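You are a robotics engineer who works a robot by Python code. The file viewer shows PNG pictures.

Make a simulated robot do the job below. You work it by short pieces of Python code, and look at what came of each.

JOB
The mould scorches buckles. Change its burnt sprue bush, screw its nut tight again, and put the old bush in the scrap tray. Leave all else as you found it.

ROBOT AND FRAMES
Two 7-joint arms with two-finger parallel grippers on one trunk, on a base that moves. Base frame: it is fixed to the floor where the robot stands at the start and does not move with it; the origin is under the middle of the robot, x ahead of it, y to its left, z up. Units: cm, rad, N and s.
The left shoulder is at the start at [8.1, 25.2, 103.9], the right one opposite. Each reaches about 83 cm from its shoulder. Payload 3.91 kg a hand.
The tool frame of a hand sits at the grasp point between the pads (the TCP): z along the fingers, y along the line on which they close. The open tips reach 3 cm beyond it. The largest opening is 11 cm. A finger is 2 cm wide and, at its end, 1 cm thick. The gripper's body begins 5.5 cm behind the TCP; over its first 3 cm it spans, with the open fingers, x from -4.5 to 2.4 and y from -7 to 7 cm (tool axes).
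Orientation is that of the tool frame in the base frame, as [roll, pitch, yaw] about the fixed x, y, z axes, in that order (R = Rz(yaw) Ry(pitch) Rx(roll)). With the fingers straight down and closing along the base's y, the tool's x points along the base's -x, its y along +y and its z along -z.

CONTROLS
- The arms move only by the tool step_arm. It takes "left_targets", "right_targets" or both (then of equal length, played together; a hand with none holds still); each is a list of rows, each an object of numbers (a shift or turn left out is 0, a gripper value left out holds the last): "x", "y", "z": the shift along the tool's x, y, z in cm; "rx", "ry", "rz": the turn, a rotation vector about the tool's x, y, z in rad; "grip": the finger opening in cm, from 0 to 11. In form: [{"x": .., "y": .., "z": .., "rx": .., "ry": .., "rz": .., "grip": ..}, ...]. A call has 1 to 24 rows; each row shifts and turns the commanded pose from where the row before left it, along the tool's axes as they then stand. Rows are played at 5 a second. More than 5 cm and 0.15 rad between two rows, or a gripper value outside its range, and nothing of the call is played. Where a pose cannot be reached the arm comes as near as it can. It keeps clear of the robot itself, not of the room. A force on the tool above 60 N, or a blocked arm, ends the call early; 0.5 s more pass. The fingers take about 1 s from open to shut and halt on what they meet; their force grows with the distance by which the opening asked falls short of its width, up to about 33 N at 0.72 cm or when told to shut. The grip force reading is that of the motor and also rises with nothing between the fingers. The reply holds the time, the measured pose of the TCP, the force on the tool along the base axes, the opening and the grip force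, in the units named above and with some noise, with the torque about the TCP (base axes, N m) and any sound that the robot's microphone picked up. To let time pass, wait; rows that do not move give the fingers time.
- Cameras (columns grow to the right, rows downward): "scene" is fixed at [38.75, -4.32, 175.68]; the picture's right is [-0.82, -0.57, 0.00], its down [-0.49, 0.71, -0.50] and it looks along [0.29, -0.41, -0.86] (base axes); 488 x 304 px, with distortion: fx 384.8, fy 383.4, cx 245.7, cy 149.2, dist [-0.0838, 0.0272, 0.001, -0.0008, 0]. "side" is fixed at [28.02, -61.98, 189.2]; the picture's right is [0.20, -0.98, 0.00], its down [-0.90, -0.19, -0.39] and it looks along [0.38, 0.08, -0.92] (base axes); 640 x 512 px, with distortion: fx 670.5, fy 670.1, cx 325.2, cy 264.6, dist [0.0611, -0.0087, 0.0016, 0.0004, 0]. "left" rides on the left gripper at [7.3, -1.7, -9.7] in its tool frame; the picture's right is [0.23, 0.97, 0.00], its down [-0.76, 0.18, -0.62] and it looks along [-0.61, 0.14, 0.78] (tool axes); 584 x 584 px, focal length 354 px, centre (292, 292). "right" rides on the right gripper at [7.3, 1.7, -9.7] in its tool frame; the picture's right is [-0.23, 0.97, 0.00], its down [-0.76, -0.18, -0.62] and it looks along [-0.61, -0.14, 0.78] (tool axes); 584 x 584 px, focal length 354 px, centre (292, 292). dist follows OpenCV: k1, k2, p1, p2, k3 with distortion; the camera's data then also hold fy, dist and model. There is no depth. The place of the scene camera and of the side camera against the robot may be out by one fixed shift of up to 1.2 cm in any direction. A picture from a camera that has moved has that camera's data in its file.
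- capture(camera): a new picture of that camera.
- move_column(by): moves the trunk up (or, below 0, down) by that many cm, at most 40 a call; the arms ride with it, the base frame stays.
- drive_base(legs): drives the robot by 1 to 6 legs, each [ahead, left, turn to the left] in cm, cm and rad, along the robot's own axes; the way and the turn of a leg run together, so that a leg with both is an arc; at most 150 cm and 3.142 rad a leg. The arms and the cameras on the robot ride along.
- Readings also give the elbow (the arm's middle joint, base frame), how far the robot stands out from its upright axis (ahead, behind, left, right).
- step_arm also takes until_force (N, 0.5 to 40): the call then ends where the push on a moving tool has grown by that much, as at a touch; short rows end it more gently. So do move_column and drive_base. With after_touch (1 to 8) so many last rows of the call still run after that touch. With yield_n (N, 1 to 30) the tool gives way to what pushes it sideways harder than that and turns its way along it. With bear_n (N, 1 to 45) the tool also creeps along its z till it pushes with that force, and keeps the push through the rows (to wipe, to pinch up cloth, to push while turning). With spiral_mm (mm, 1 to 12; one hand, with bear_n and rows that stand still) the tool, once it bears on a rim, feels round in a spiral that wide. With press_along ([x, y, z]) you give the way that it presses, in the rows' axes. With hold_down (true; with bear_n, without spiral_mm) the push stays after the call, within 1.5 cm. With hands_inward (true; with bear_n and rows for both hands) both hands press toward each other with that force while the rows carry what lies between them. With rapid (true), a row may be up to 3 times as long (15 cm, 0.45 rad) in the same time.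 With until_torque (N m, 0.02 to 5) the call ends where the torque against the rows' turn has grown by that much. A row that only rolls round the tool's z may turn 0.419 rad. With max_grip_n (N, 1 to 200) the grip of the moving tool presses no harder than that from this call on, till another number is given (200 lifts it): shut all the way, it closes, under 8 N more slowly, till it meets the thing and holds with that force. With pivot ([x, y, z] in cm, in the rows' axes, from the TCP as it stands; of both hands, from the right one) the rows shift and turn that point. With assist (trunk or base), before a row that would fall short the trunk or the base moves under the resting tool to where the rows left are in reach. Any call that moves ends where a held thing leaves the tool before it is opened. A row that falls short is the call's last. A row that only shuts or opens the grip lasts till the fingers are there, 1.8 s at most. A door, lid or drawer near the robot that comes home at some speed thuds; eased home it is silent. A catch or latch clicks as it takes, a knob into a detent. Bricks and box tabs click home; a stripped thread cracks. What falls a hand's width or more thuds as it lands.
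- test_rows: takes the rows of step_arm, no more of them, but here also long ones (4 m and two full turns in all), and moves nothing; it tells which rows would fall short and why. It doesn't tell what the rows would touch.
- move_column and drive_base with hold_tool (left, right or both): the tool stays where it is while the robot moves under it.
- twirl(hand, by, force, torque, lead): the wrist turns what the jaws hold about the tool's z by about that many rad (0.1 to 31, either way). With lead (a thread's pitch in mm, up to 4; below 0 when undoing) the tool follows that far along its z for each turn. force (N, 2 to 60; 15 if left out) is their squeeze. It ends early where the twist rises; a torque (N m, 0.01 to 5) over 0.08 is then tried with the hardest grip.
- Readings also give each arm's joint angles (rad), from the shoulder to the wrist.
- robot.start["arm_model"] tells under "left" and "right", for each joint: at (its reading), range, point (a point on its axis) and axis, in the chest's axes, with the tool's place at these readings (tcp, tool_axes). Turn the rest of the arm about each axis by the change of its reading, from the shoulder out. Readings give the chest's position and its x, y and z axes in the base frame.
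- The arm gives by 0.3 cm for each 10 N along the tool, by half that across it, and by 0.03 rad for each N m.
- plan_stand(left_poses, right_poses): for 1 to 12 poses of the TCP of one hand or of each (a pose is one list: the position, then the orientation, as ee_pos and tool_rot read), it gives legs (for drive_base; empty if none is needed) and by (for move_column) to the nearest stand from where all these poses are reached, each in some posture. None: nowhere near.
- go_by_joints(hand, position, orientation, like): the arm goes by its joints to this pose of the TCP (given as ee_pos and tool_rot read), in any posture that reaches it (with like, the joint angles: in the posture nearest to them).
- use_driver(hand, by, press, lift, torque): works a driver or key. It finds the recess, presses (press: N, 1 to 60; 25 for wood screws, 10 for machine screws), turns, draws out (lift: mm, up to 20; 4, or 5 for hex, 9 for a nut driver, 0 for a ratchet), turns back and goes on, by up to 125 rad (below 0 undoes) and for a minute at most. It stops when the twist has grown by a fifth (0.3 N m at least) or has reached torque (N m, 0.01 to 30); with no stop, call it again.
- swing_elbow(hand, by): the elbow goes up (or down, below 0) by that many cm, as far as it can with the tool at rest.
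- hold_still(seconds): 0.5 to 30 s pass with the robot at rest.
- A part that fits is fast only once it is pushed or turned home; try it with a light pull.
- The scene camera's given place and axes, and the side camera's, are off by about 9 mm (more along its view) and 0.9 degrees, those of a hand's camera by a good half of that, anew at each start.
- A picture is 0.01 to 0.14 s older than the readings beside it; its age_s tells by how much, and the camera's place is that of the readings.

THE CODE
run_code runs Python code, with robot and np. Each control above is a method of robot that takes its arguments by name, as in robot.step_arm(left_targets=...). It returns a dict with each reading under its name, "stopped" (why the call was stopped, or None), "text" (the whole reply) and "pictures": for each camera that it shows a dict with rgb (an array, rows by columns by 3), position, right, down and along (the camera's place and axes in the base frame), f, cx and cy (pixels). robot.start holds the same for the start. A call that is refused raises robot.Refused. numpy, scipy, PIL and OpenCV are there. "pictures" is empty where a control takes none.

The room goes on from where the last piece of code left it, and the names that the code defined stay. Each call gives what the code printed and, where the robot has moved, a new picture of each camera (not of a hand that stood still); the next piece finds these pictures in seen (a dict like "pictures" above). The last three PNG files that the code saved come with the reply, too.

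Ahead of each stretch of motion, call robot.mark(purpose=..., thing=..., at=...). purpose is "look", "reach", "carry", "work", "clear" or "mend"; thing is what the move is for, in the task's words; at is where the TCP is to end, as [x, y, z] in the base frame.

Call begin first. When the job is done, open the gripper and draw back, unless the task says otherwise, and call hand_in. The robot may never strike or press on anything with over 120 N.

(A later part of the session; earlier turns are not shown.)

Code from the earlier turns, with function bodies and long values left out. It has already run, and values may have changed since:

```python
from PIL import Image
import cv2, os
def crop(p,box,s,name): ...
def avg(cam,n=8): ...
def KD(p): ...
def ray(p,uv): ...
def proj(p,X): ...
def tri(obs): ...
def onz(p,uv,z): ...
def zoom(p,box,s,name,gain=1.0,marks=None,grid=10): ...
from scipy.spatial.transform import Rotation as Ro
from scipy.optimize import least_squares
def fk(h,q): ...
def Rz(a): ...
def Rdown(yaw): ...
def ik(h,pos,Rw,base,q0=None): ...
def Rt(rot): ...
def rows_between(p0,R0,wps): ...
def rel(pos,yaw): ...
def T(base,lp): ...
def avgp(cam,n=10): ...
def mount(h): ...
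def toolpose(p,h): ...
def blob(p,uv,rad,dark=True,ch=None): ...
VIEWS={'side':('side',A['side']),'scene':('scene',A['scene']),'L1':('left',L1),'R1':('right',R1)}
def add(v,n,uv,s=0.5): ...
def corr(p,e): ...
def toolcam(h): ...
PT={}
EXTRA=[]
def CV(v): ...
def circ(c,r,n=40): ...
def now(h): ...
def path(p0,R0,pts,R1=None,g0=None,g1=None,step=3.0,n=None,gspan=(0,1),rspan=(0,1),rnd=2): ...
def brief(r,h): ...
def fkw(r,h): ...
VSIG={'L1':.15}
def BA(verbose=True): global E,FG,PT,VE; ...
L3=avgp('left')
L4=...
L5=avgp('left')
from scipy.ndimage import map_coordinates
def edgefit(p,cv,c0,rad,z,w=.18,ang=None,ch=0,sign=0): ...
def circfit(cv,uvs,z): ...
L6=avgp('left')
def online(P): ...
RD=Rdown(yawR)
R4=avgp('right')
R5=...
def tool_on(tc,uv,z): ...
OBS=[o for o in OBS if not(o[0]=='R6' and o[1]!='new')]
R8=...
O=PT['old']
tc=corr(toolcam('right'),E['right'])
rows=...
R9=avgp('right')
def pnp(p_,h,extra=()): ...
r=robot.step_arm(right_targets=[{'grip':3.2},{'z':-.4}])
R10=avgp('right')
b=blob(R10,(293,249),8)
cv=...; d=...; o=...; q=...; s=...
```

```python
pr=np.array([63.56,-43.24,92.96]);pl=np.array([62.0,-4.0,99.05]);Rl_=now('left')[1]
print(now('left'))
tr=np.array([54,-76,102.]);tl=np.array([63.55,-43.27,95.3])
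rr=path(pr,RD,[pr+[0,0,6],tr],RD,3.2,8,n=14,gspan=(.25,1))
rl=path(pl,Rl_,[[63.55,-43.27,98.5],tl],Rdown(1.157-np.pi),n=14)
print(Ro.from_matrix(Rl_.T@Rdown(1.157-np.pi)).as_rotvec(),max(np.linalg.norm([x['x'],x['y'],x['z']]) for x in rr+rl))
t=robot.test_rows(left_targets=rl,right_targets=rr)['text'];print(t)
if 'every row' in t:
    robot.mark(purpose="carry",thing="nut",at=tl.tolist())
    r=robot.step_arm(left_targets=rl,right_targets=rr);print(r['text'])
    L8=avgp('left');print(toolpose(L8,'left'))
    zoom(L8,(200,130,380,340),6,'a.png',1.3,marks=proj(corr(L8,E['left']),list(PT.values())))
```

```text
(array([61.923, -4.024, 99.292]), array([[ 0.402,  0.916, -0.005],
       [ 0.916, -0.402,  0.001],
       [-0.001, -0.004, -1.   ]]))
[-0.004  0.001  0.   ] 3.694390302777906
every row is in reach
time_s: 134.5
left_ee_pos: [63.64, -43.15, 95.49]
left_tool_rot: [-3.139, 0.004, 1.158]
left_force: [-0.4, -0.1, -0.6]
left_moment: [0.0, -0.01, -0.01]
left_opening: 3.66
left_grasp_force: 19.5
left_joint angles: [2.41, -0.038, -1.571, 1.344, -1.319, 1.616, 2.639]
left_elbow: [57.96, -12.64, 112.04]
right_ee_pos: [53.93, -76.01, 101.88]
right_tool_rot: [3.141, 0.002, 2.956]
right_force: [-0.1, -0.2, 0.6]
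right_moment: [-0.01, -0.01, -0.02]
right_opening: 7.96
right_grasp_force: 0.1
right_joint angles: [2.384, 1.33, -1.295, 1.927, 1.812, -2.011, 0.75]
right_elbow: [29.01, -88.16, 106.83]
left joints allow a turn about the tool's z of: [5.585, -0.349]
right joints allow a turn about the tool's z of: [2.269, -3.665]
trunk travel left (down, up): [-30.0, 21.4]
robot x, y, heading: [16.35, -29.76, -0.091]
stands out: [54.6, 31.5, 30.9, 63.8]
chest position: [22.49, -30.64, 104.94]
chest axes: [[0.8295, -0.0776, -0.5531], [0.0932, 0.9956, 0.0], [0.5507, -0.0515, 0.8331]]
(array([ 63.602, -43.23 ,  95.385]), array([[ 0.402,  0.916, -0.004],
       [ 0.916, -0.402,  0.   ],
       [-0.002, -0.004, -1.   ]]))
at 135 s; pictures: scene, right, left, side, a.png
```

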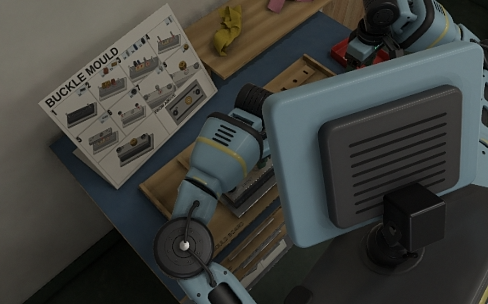

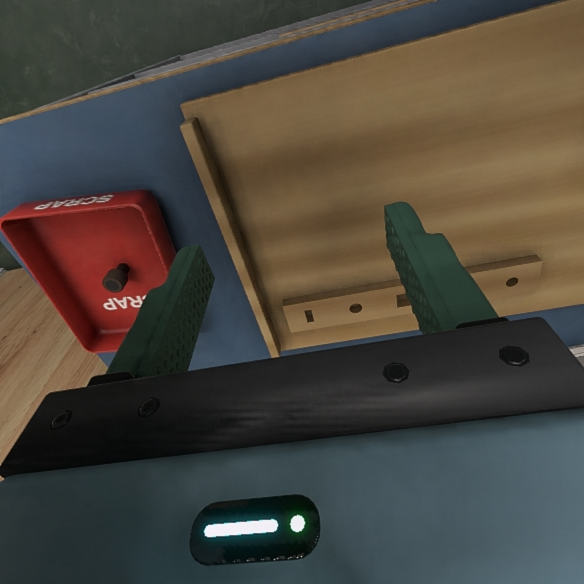

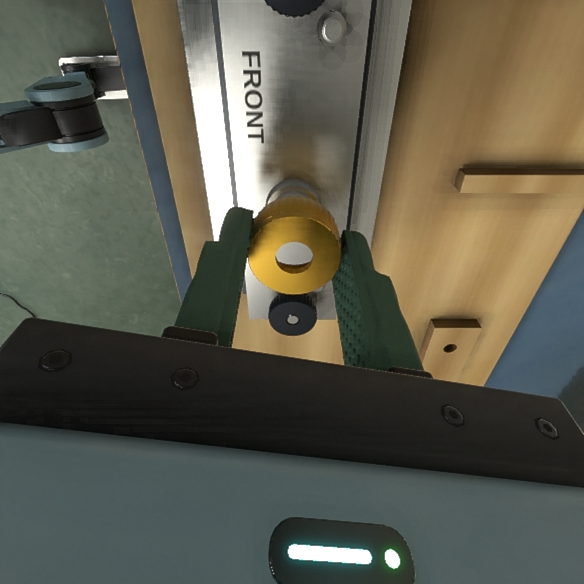

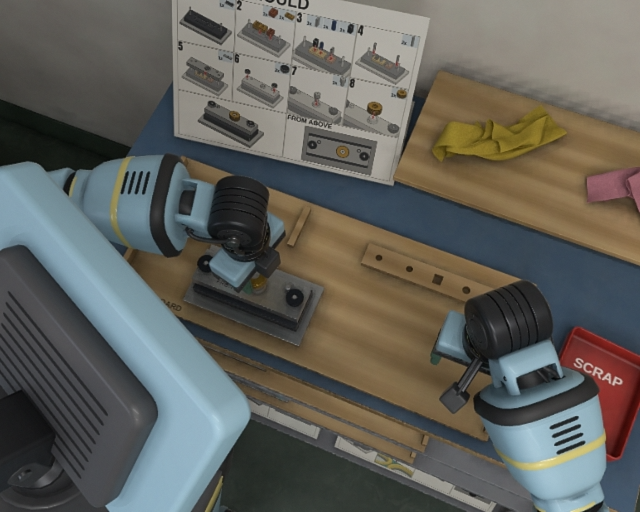

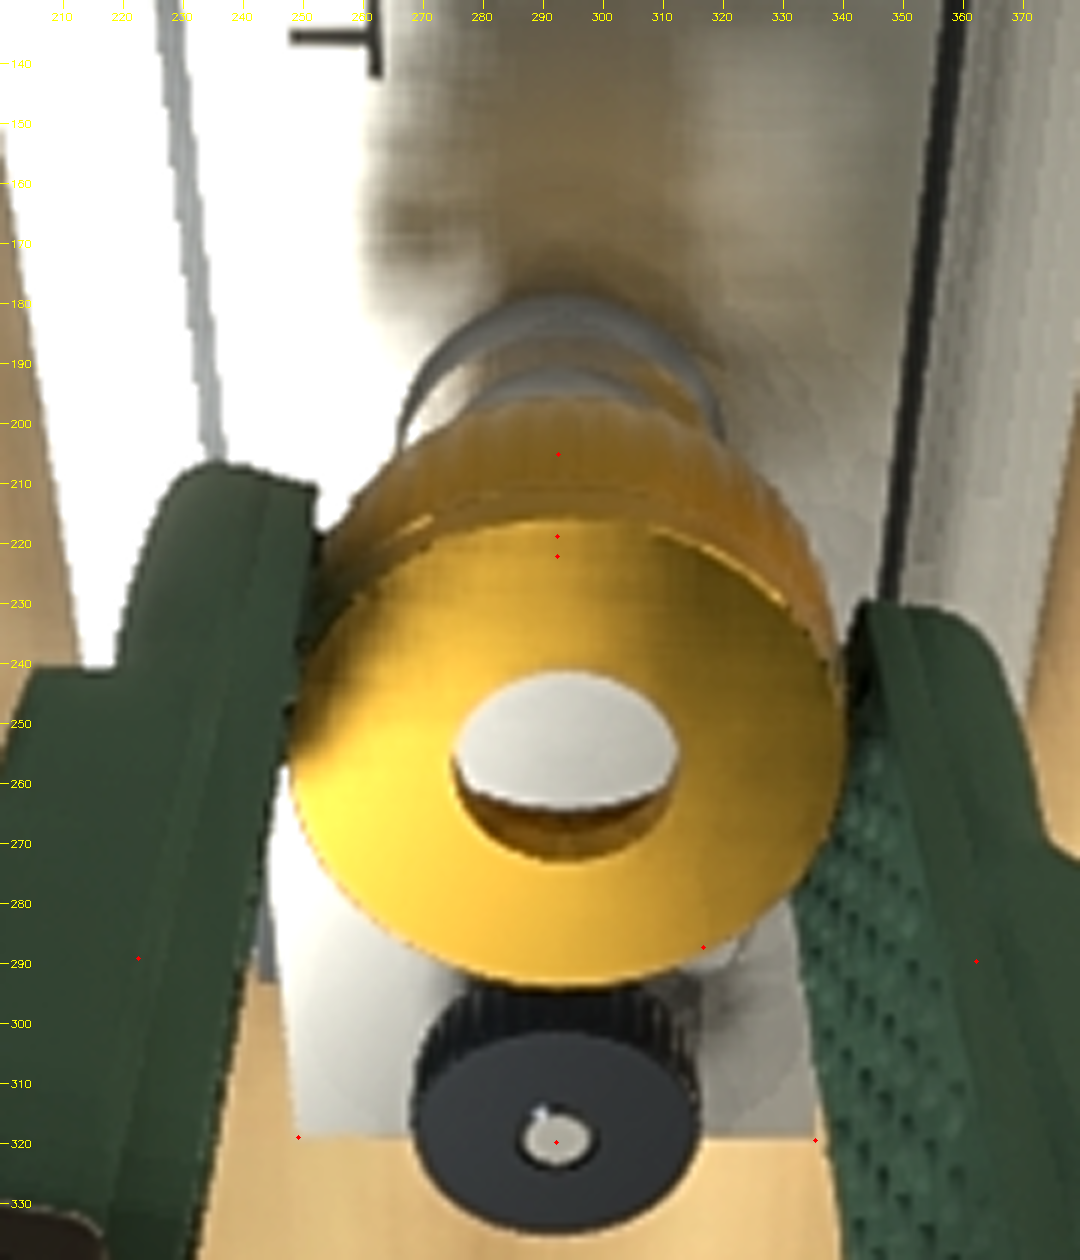

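```python
zoom(L6,(240,0,400,70),6,'c1.png',1.2,marks=proj(corr(L6,E['left']),list(PT.values())));zoom(L8,(240,0,400,70),6,'c2.png',1.2,marks=proj(corr(L8,E['left']),list(PT.values())))
zoom(L6,(240,290,400,365),6,'c3.png',1.2,marks=proj(corr(L6,E['left']),list(PT.values())))
Image.fromarray(np.vstack([np.array(Image.open(f'c{i}.png')) for i in(1,2,3)])).save('a.png')
for i in(1,2,3): os.remove(f'c{i}.png')
tl_=corr(toolcam('left'),E['left'])
for nm,p_ in [('L4',L4),('L5',L5),('L6',L6),('L8',L8)]:
    c0=tool_on(tl_,(294,257),1.5)
    e=edgefit(p_,tl_,c0,1.82,1.5,w=.15,ang=np.linspace(np.pi*.62,np.pi*1.38,30),ch=None)
    e2=edgefit(p_,tl_,c0,.73,1.5,w=.15,ch=2 if nm=='L8' else 0)
    print(nm,[circfit(tl_,e2,z)[0] for z in(1.4,1.5,1.6)],circfit(tl_,e,1.5))
```

```text
L4 [array([ 0.232, -0.009,  0.734]), array([0.169, 0.007, 0.74 ]), array([0.106, 0.022, 0.746])] (array([ 0.494, -0.043,  2.088]), np.float64(0.030045218709257693))
L5 [array([ 0.077, -0.015,  0.727]), array([0.012, 0.001, 0.733]), array([-0.052,  0.017,  0.739])] (array([0.064, 0.007, 1.873]), np.float64(0.0061187944354382795))
L6 [array([ 0.124, -0.021,  0.726]), array([ 0.059, -0.006,  0.732]), array([-0.005,  0.01 ,  0.738])] (array([ 0.095, -0.018,  1.849]), np.float64(0.009636093947153812))
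L8 [array([ 0.138, -0.023,  0.739]), array([ 0.074, -0.007,  0.746]), array([0.01 , 0.008, 0.752])] (array([ 0.117, -0.003,  1.873]), np.float64(0.009952458967969813))
at 135 s; pictures: a.png
```

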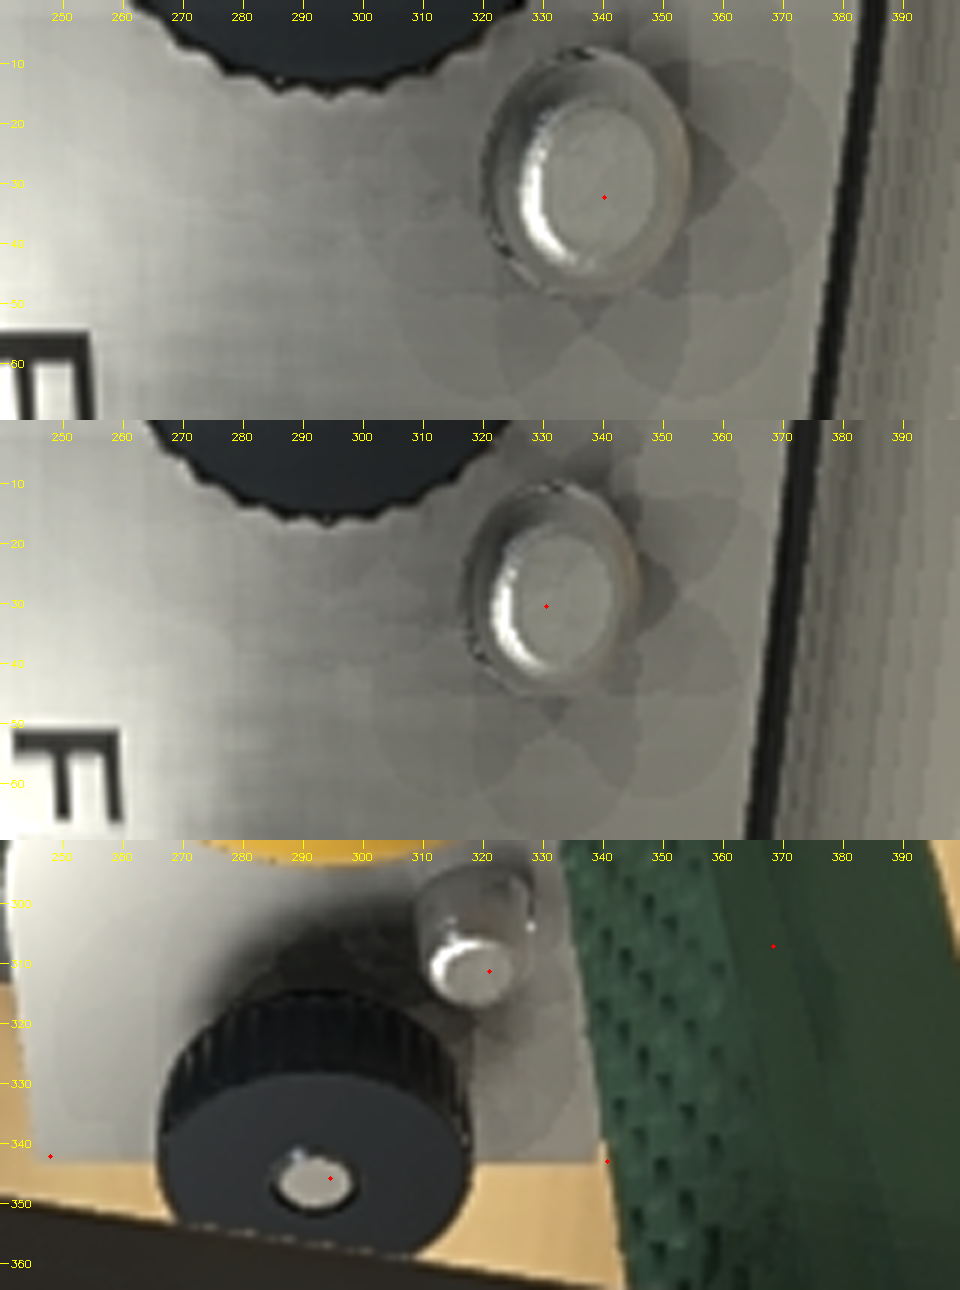

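```python
def pnp2(p_,h,ob):
    def f(e):
        cv=corr(corr(p_,e),E[h]);return np.r_[np.concatenate([(proj(cv,PT[n])[0]-uv)/.7 for n,uv in ob]),e[:3]/.12,e[3:]/.002]
    s=least_squares(f,np.zeros(6));return corr(p_,s.x),s.fun
q6,f6=pnp2(L6,'left',[('pinL',(338.5,30.5)),('pinR',(318.3,311.5)),('kR',(292,346.5)),('tFR',(245.5,342.7)),('tBR',(339.3,343))])
q8,f8=pnp2(L8,'left',[('pinL',(332.3,30)),('kR',(292.3,319.4)),('tFR',(249.3,318.8)),('tBR',(336,319))])
for q,f in[(q6,f6),(q8,f8)]:
    t,R=toolpose(q,'left');print(t,R.T@(np.r_[O[:2],89.5]-t),f.round(1))
```

```text
[ 63.562 -43.323  93.238] [ 0.02  -0.021  3.738] [-0.9  0.   1.2  0.1  0.6 -0.4  0.4 -0.2 -0.5  0.5  0.7 -0.1  0.7 -0.1
  0.8 -0.7]
[ 63.565 -43.242  95.397] [-0.05   0.014  5.897] [-0.6 -0.1  0.7  0.1  0.5 -0.2 -0.3  0.5 -0.3  0.2  0.  -0.1  0.3 -0.5]
at 135 s; pictures: none, as the robot has not moved
```

```python
robot.mark(purpose="carry",thing="nut",at=[63.55,-43.3,92.75])
rows=[{'x':-.08,'y':.03,'z':.6},{'z':.6},{'z':.4},{'z':.3},{'z':.3}]+[{'z':.15}]*6
r=robot.step_arm(left_targets=rows,until_force=5);brief(r,'left')
L9=avgp('left');print(toolpose(L9,'left'))
zoom(L9,(200,150,380,370),6,'a.png',1.3,marks=proj(corr(L9,E['left']),list(PT.values())))
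```

```text
stopped: stopped in row 11 (left hand): the force on the tool changed by as much as was asked; the commanded pose now lies on the row's line, as far along as the tool got
time_s: 137.3
left_ee_pos: [63.54, -43.44, 92.7]
left_tool_rot: [-3.139, 0.004, 1.158]
left_force: [-0.1, -0.1, 0.2]
left_moment: [0.05, 0.03, 0.0]
left_opening: 3.64
left_grasp_force: 19.7
left_joint angles: [2.37, -0.037, -1.602, 1.367, -1.351, 1.578, 2.653]
left_elbow: [58.25, -12.92, 110.78]
left joints allow a turn about the tool's z of: [5.585, -0.349]
robot x, y, heading: [16.35, -29.76, -0.091]
chest position: [22.49, -30.64, 104.94]
stopped in row 11 (left hand): the force on the tool changed by as much as was asked; the commanded pose now lies on the row's line, as far along as the tool got
(array([ 63.505, -43.442,  92.727]), array([[ 0.4  ,  0.916, -0.002],
       [ 0.916, -0.4  , -0.002],
       [-0.003, -0.001, -1.   ]]))
at 137 s; pictures: scene, left, side, a.png
```

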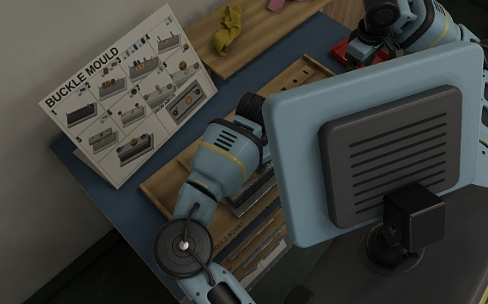

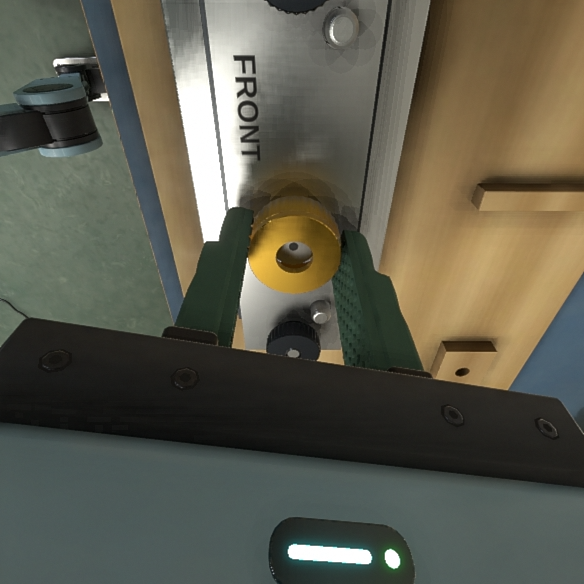

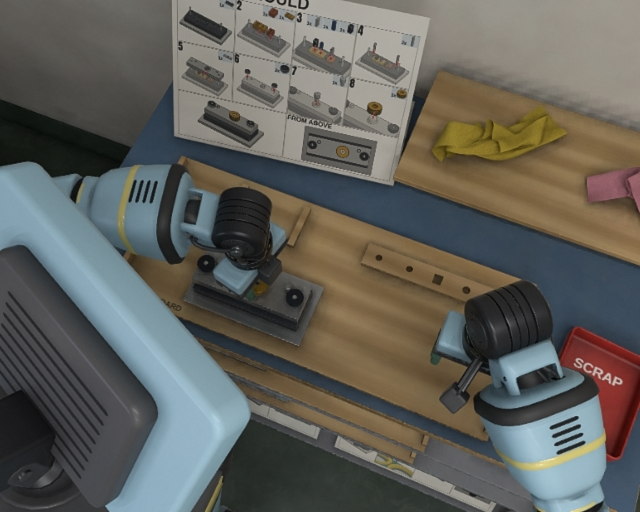

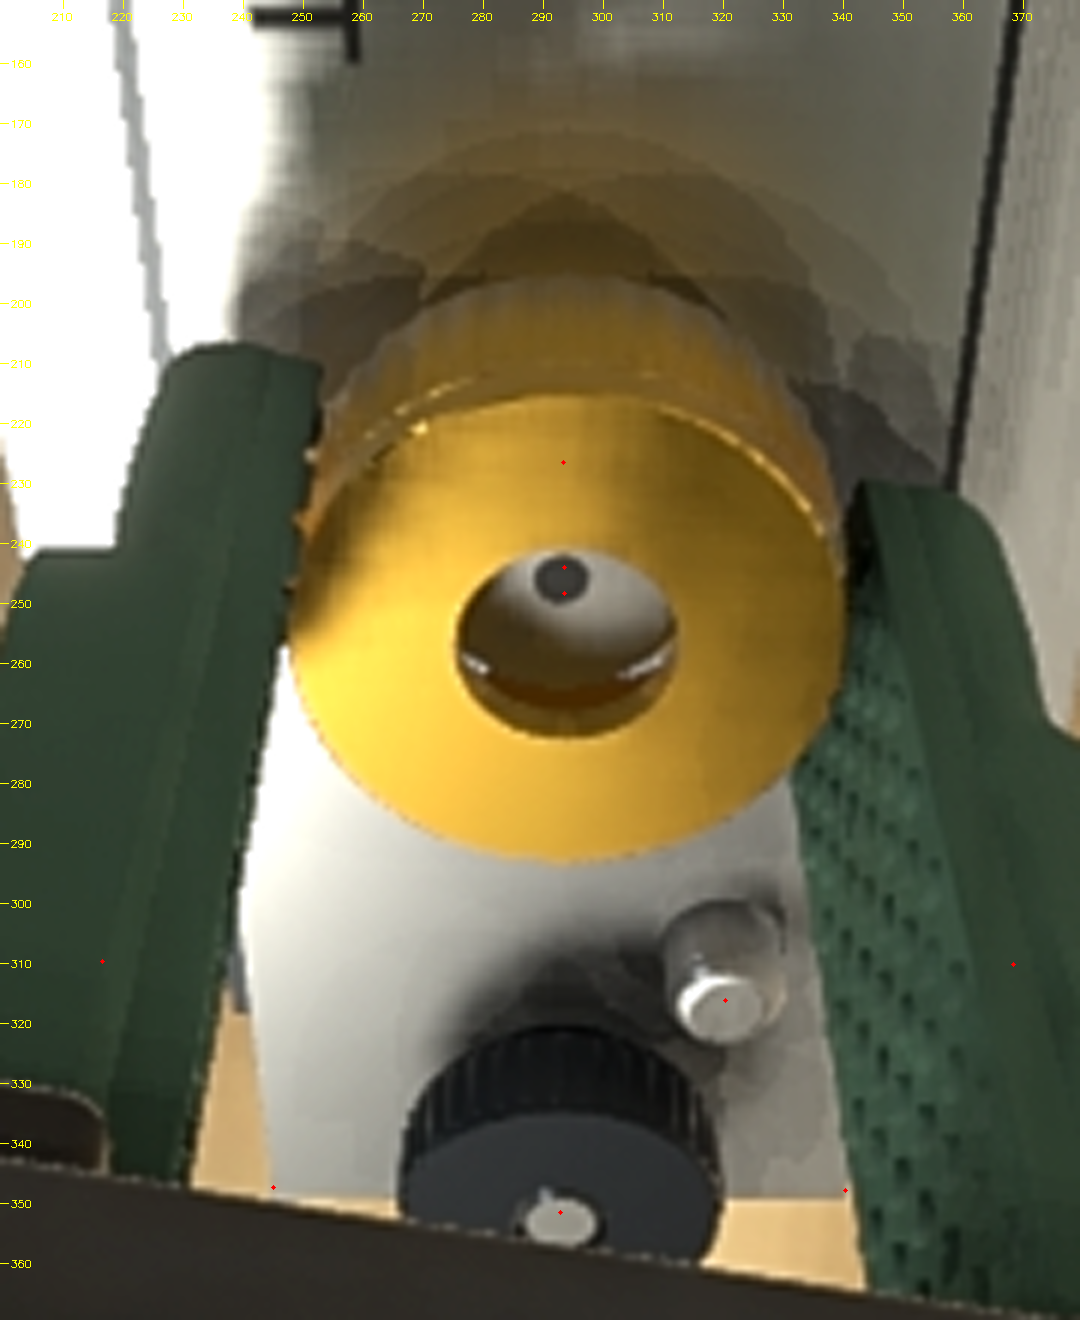

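```python
robot.mark(purpose="work",thing="nut",at=[63.53,-43.3,92.2])
r=robot.twirl(hand='left',by=28,force=20,lead=1.5,torque=0.7);brief(r,'left')
L10=avgp('left');print(toolpose(L10,'left'))
zoom(L10,(200,150,380,330),6,'a.png',1.3,marks=proj(corr(L10,E['left']),circ(PT['nut'],1.85)))
```

```text
stopped: None
time_s: 197.8
left_ee_pos: [63.69, -43.27, 92.17]
left_tool_rot: [-3.141, 0.015, 2.204]
left_force: [0.5, 0.1, 0.0]
left_mean force: [-0.34, -0.25, -0.06]
left_moment: [0.0, 0.01, 0.0]
left_opening: 5.54
left_grasp_force: 0.1
left_joint angles: [2.199, -0.037, -1.401, 1.393, -1.566, 1.731, -2.553]
left_elbow: [59.17, -12.98, 105.59]
robot x, y, heading: [16.35, -29.76, -0.091]
chest position: [22.49, -30.64, 104.94]
fingers rolled: 20.944
strokes: 7
(array([ 63.381, -43.246,  92.277]), array([[-0.591,  0.807,  0.009],
       [ 0.807,  0.591, -0.01 ],
       [-0.013,  0.001, -1.   ]]))
at 198 s; pictures: scene, left, side, a.png
```

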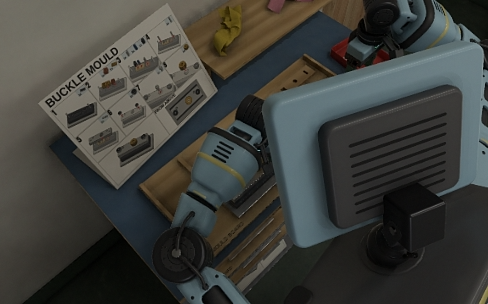

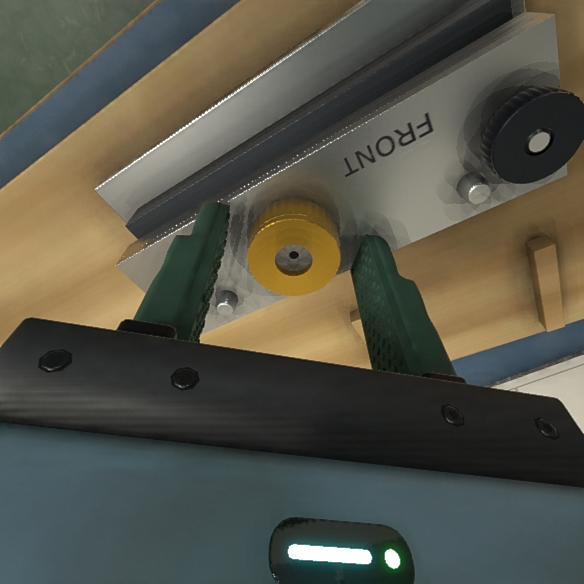

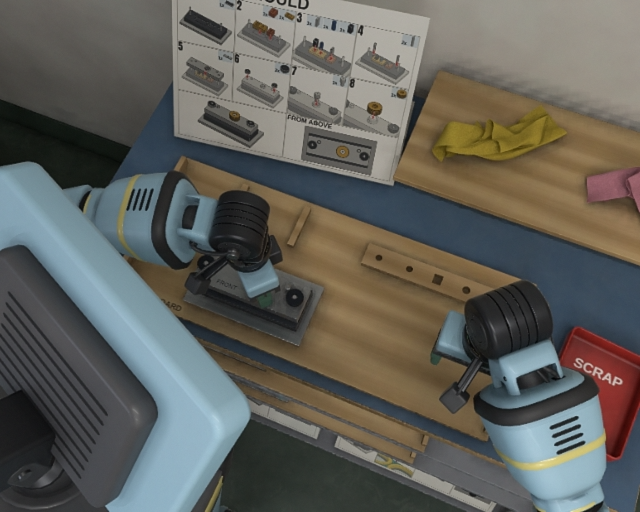

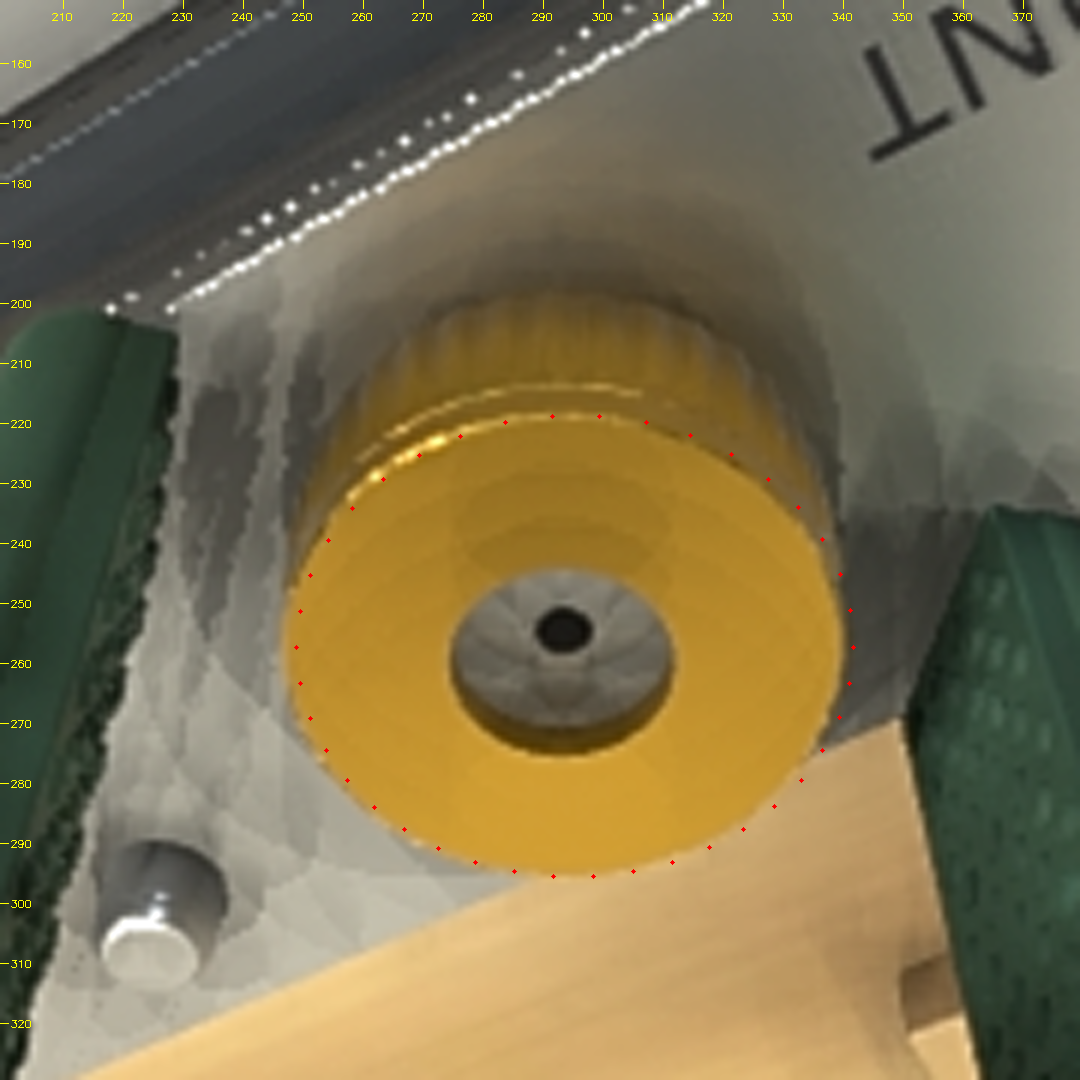

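```python
def nutz(p_,ob):
    q,f=pnp2(p_,'left',ob);cv=corr(q,E['left']);e=edgefit(p_,cv,PT['nut'],.74,90.68,w=.15,ch=0,sign=1)
    zs=np.arange(90.3,91.2,.01);ds=[np.linalg.norm(circfit(cv,e,z)[0][:2]-O[:2]) for z in zs]
    return zs[np.argmin(ds)].round(2),min(ds).round(3),toolpose(q,'left')[0]
print('before',nutz(L4,[(o[1],o[2]) for o in OBS if o[0]=='L4' and o[1]!='nut']))
print('now',nutz(L10,[('kL',blob(L10,(539,141.5),14,False)),('pinR',(224.3,308.5)),('pFR',(95.5,189)),('tFR',(117,265)),('tFL',(554.5,14))]))
robot.mark(purpose="work",thing="nut",at=[63.53,-43.3,92.15])
r=robot.twirl(hand='left',by=6.3,force=20,lead=1.5,torque=0.7);brief(r,'left')
L11=avgp('left');print(toolpose(L11,'left'))
zoom(L11,(200,150,380,330),6,'a.png',1.3,marks=proj(corr(L11,E['left']),circ(PT['nut'],1.85)))
```

```text
before (np.float64(90.76), np.float64(0.006), array([ 63.746, -43.313,  92.197]))
now (np.float64(90.72), np.float64(0.031), array([ 63.467, -43.255,  92.221]))
stopped: None
time_s: 224.8
left_ee_pos: [63.8, -43.46, 92.15]
left_tool_rot: [-3.141, 0.015, 2.21]
left_force: [0.4, -0.2, 0.3]
left_mean force: [-0.29, -0.69, -0.29]
left_moment: [0.02, 0.02, 0.04]
left_opening: 5.54
left_grasp_force: 0.0
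left_joint angles: [2.197, -0.04, -1.4, 1.379, -1.573, 1.73, -2.557]
left_elbow: [59.08, -12.96, 105.5]
robot x, y, heading: [16.35, -29.76, -0.091]
chest position: [22.49, -30.64, 104.94]
fingers rolled: 6.283
strokes: 3
(array([ 63.653, -43.378,  92.112]), array([[-0.595,  0.804,  0.009],
       [ 0.803,  0.595, -0.012],
       [-0.015,  0.   , -1.   ]]))
at 225 s; pictures: scene, side, a.png
```

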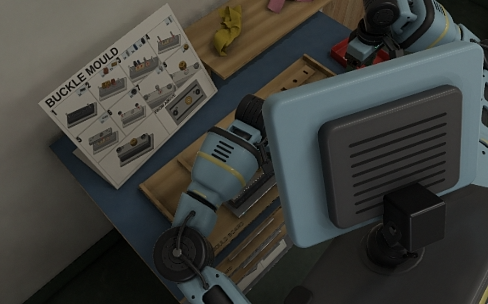

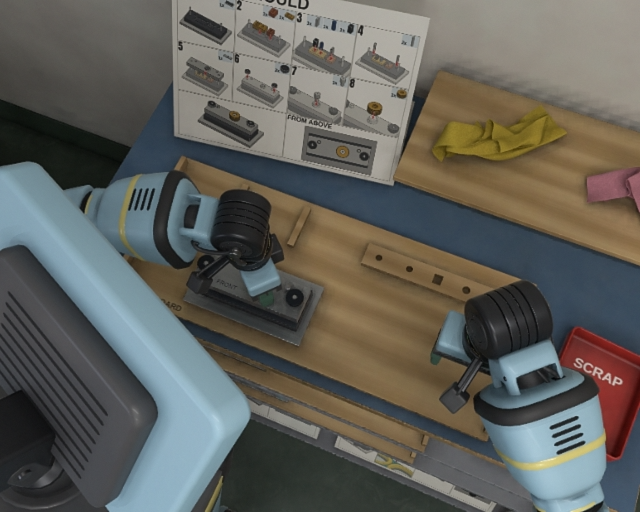

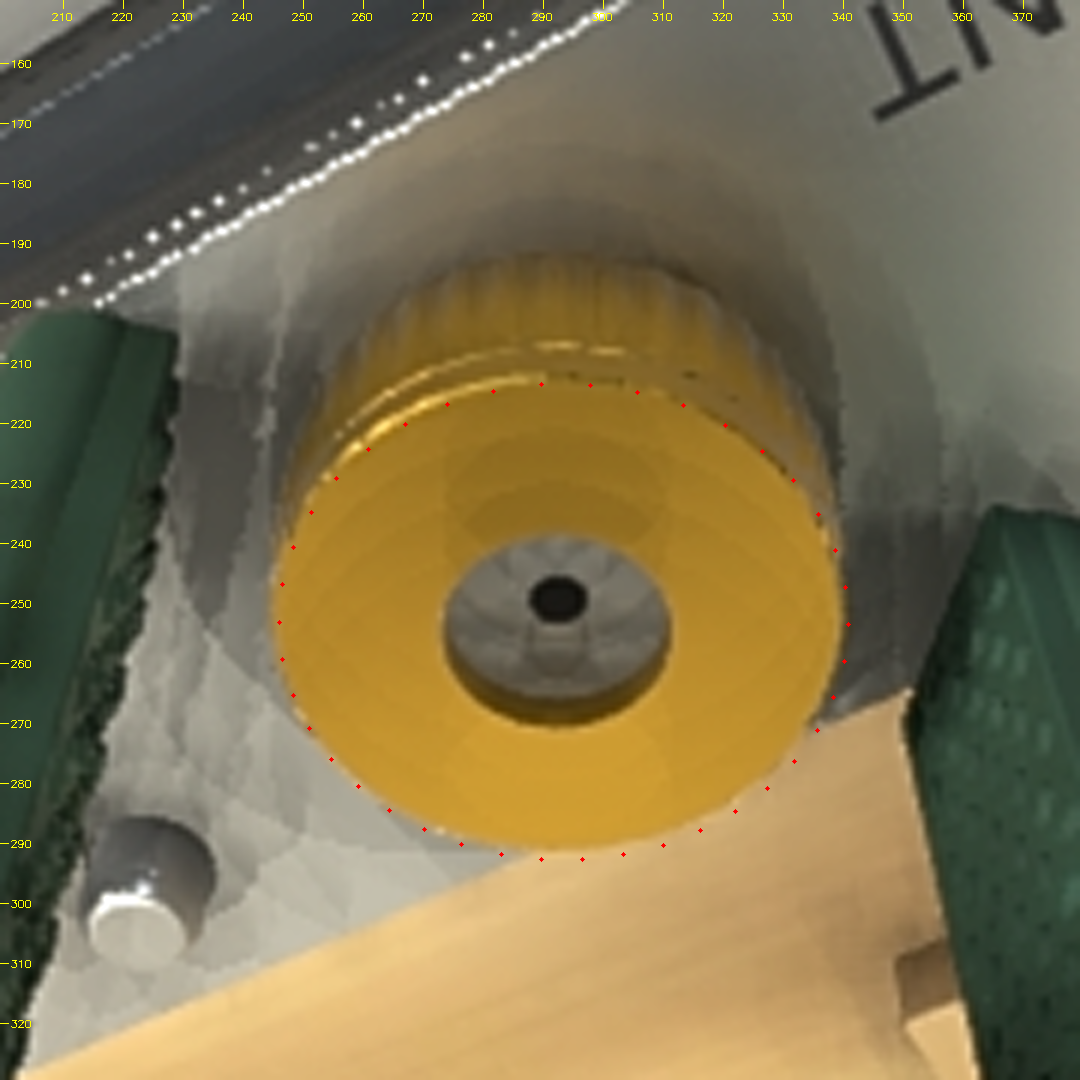

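```python
ob=[('kL',blob(L11,proj(corr(L11,E['left']),PT['kL'])[0],14,False)),('pinR',(222.5,305))]
print(nutz(L11,ob))
q,f=pnp2(L11,'left',ob);p,R=toolpose(q,'left')
tg=np.array([O[0],O[1],92.2])
rows=path(p,R,[tg],Rdown(-0.25),5.5,4.4,n=6,gspan=(0,.5))+[{'grip':0},{},{}]
robot.mark(purpose="work",thing="nut",at=tg.tolist())
r=robot.step_arm(left_targets=rows,max_grip_n=200);brief(r,'left')
if r['stopped'] is None:
    r=robot.step_arm(left_targets=[{'rz':.035}]*16,until_torque=0.8);brief(r,'left')
    L12=avgp('left');print(toolpose(L12,'left'))
    zoom(L12,(200,150,380,330),6,'a.png',1.3)
```

```text
(np.float64(90.69), np.float64(0.025), array([ 63.722, -43.415,  92.102]))
stopped: None
time_s: 227.2
left_ee_pos: [63.54, -43.18, 92.21]
left_tool_rot: [-3.139, -0.002, 2.888]
left_force: [0.5, -2.6, -0.2]
left_mean force: [-0.11, -1.24, 0.02]
left_moment: [0.12, -0.03, -0.05]
left_opening: 3.58
left_grasp_force: 32.3
left_joint angles: [2.201, -0.045, -1.4, 1.374, -1.559, 1.744, -1.88]
left_elbow: [59.19, -13.33, 105.77]
left joints allow a turn about the tool's z of: [1.047, -4.887]
robot x, y, heading: [16.35, -29.76, -0.091]
chest position: [22.49, -30.66, 104.94]
stopped: None
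time_s: 231.4
left_ee_pos: [63.65, -43.31, 92.13]
left_tool_rot: [3.141, -0.005, 2.347]
left_force: [0.7, -0.5, 0.1]
left_moment: [0.0, 0.01, 0.54]
left_opening: 3.61
left_grasp_force: 32.6
left_joint angles: [2.199, -0.049, -1.4, 1.367, -1.56, 1.749, -2.421]
left_elbow: [58.87, -13.17, 105.92]
left joints allow a turn about the tool's z of: [0.524, -5.411]
robot x, y, heading: [16.35, -29.76, -0.091]
chest position: [22.49, -30.64, 104.94]
(array([ 63.48 , -43.278,  92.265]), array([[-0.701,  0.714, -0.002],
       [ 0.714,  0.701,  0.003],
       [ 0.003,  0.   , -1.   ]]))
at 231 s; pictures: scene, left, side, a.png
```

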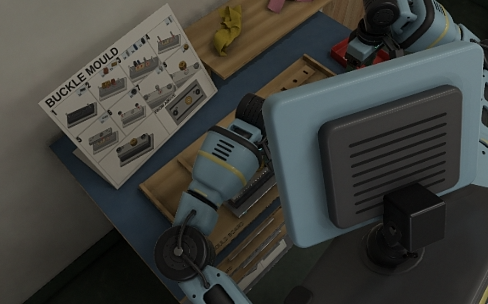

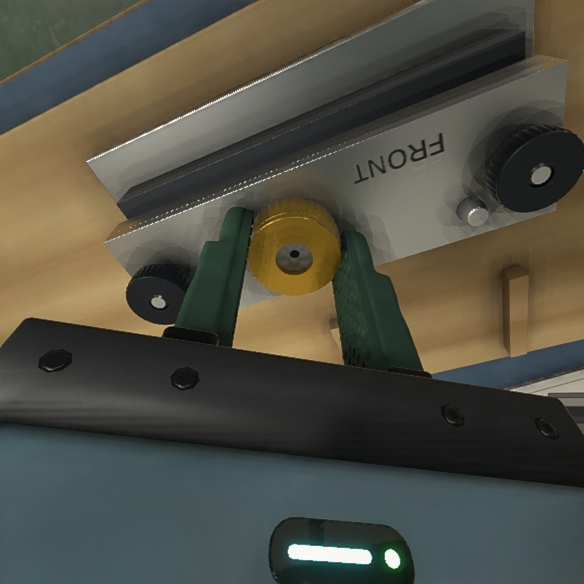

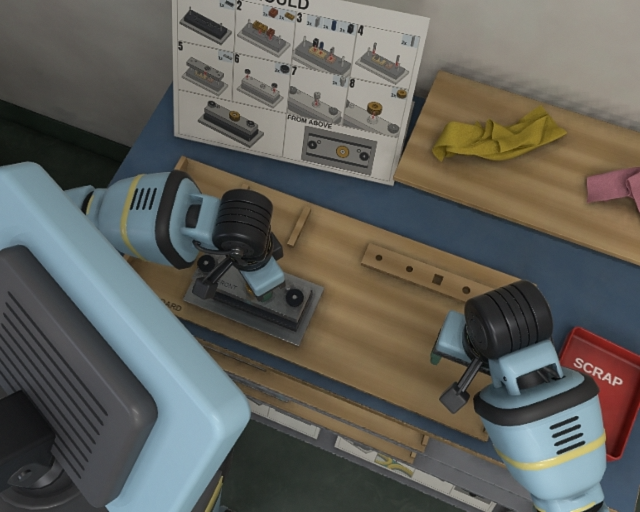

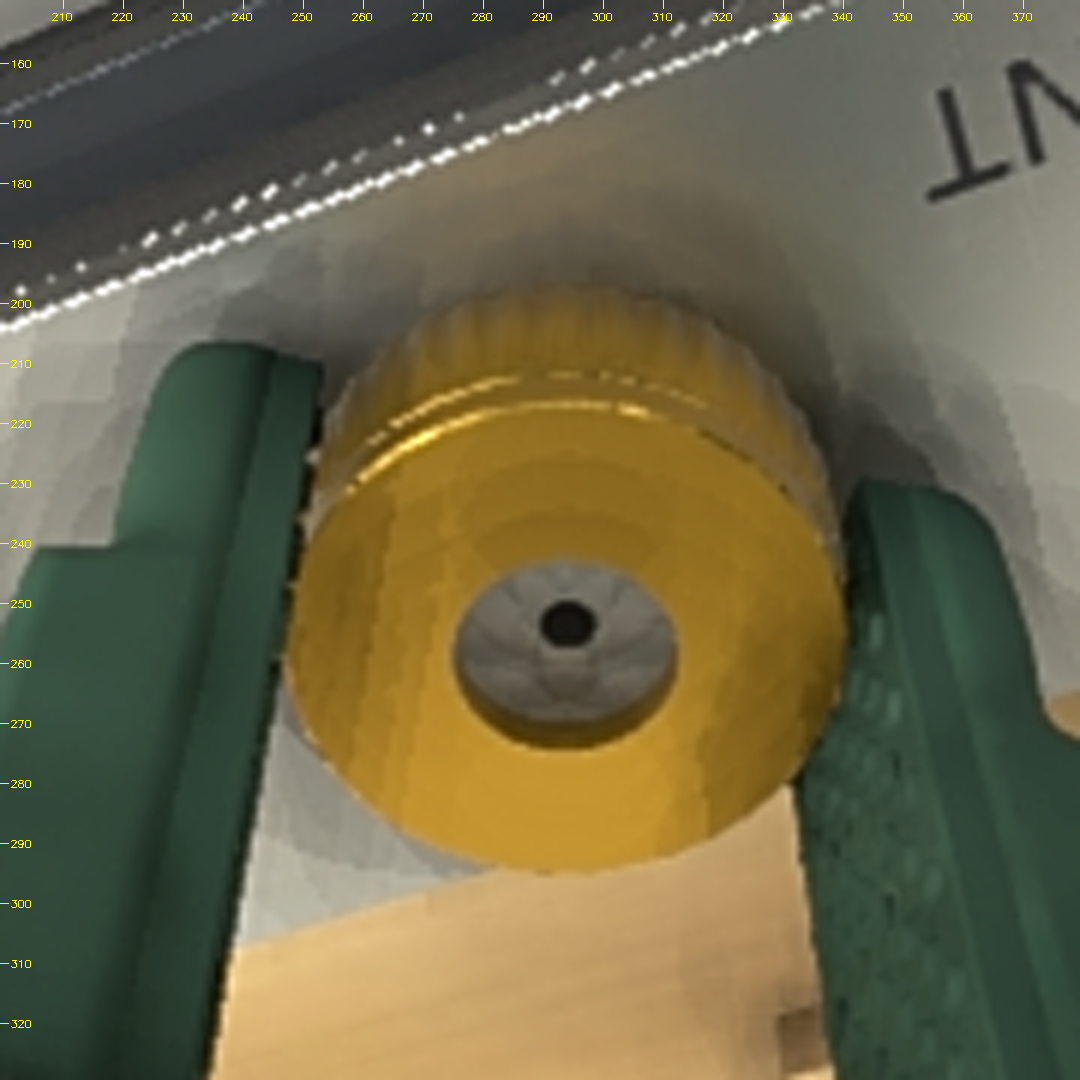

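```python
def unwrap(p_,nm):
    t,R=toolpose(p_,'left')
    c0=tool_on(tl_,(294,257),1.48);e=edgefit(p_,tl_,c0,.74,1.48,w=.3,ch=0,sign=1)
    cc_=circfit(tl_,e,1.48)[0]
    yaw=np.arctan2(R[1,0],R[0,0])
    a=np.linspace(-.9,.9,361)   # tool angle; world angle = yaw - a
    zs=np.linspace(1.8,3.0,30)
    g=p_['rgb'].astype(float)[...,:2].mean(2)
    im=np.array([map_coordinates(g,proj(tl_,np.c_[cc_[0]+1.86*np.cos(a),cc_[1]+1.86*np.sin(a),np.full_like(a,z)])[:,::-1].T,order=3) for z in zs])
    hp=im-cv2.GaussianBlur(im,(0,0),sigmaX=14,sigmaY=.1)
    s=hp[4:22].mean(0)*np.hanning(len(a));w=yaw-a
    Ns=np.arange(20,70);F=np.array([(s*np.exp(-1j*n*w)).sum() for n in Ns])
    print(nm,'yaw',round(yaw,3),'N',Ns[np.argmax(abs(F))],{n:(round(abs(F[n-20])),round(np.angle(F[n-20]),2)) for n in(32,36,40,48)})
    return cv2.resize(np.clip(128+hp*14,0,255).astype(np.uint8),None,fx=3.5,fy=4)
ims=[unwrap(p_,n) for n,p_ in[('L3',L3),('L4',L4),('L10',L10),('L11',L11),('L12',L12)]]
Image.fromarray(np.vstack(ims)).save('a.png')
```

```text
L3 yaw 3.048 N 36 {32: (83, np.float64(0.67)), 36: (172, np.float64(1.13)), 40: (66, np.float64(1.76)), 48: (34, np.float64(-2.94))}
L4 yaw 3.051 N 35 {32: (83, np.float64(0.94)), 36: (156, np.float64(1.24)), 40: (59, np.float64(1.84)), 48: (19, np.float64(-2.62))}
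L10 yaw 2.203 N 35 {32: (76, np.float64(1.77)), 36: (110, np.float64(-0.69)), 40: (49, np.float64(-2.35)), 48: (25, np.float64(-0.62))}
L11 yaw 2.208 N 34 {32: (101, np.float64(2.98)), 36: (111, np.float64(0.4)), 40: (30, np.float64(-1.32)), 48: (31, np.float64(1.1))}
L12 yaw 2.347 N 35 {32: (89, np.float64(-1.79)), 36: (109, np.float64(1.38)), 40: (23, np.float64(0.04)), 48: (9, np.float64(1.41))}
at 231 s; pictures: a.png
```

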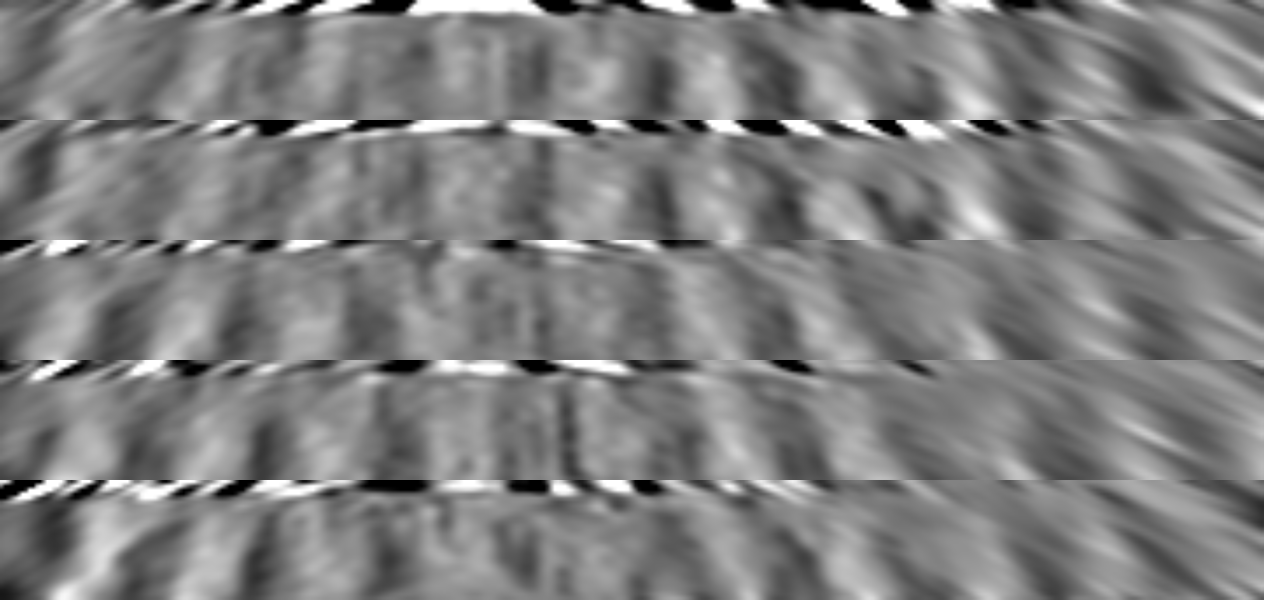

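```python
robot.mark(purpose="work",thing="nut",at=[63.53,-43.3,92.2])
r=robot.step_arm(left_targets=[{'rz':.0436}]*6,until_torque=0.5);brief(r,'left')
L13=avgp('left');print(toolpose(L13,'left'))
ims=[unwrap(p_,n) for n,p_ in[('L12',L12),('L13',L13)]]
Image.fromarray(np.vstack(ims)).save('a.png')
zoom(L12,(240,185,350,245),10,'c1.png',1.8);zoom(L13,(240,185,350,245),10,'c2.png',1.8)
Image.fromarray(np.vstack([np.array(Image.open('c1.png')),np.array(Image.open('c2.png'))])).save('b.png');os.remove('c1.png');os.remove('c2.png')
```

```text
stopped: None
time_s: 232.9
left_ee_pos: [63.64, -43.32, 92.27]
left_tool_rot: [-3.14, -0.003, 2.073]
left_force: [-0.9, -0.4, 0.2]
left_moment: [-0.02, -0.03, 0.12]
left_opening: 3.61
left_grasp_force: 33.0
left_joint angles: [2.197, -0.047, -1.398, 1.372, -1.56, 1.749, -2.693]
left_elbow: [58.83, -13.07, 105.67]
left joints allow a turn about the tool's z of: [0.175, -5.76]
robot x, y, heading: [16.35, -29.76, -0.091]
chest position: [22.48, -30.65, 104.94]
(array([ 63.53 , -43.297,  92.067]), array([[-0.482,  0.876, -0.003],
       [ 0.876,  0.482,  0.004],
       [ 0.004, -0.001, -1.   ]]))
L12 yaw 2.347 N 35 {32: (89, np.float64(-1.79)), 36: (109, np.float64(1.38)), 40: (23, np.float64(0.04)), 48: (9, np.float64(1.41))}
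L13 yaw 2.074 N 35 {32: (72, np.float64(-3.1)), 36: (113, np.float64(1.43)), 40: (24, np.float64(0.16)), 48: (35, np.float64(2.01))}
at 233 s; pictures: scene, left, side, a.png, b.png
```

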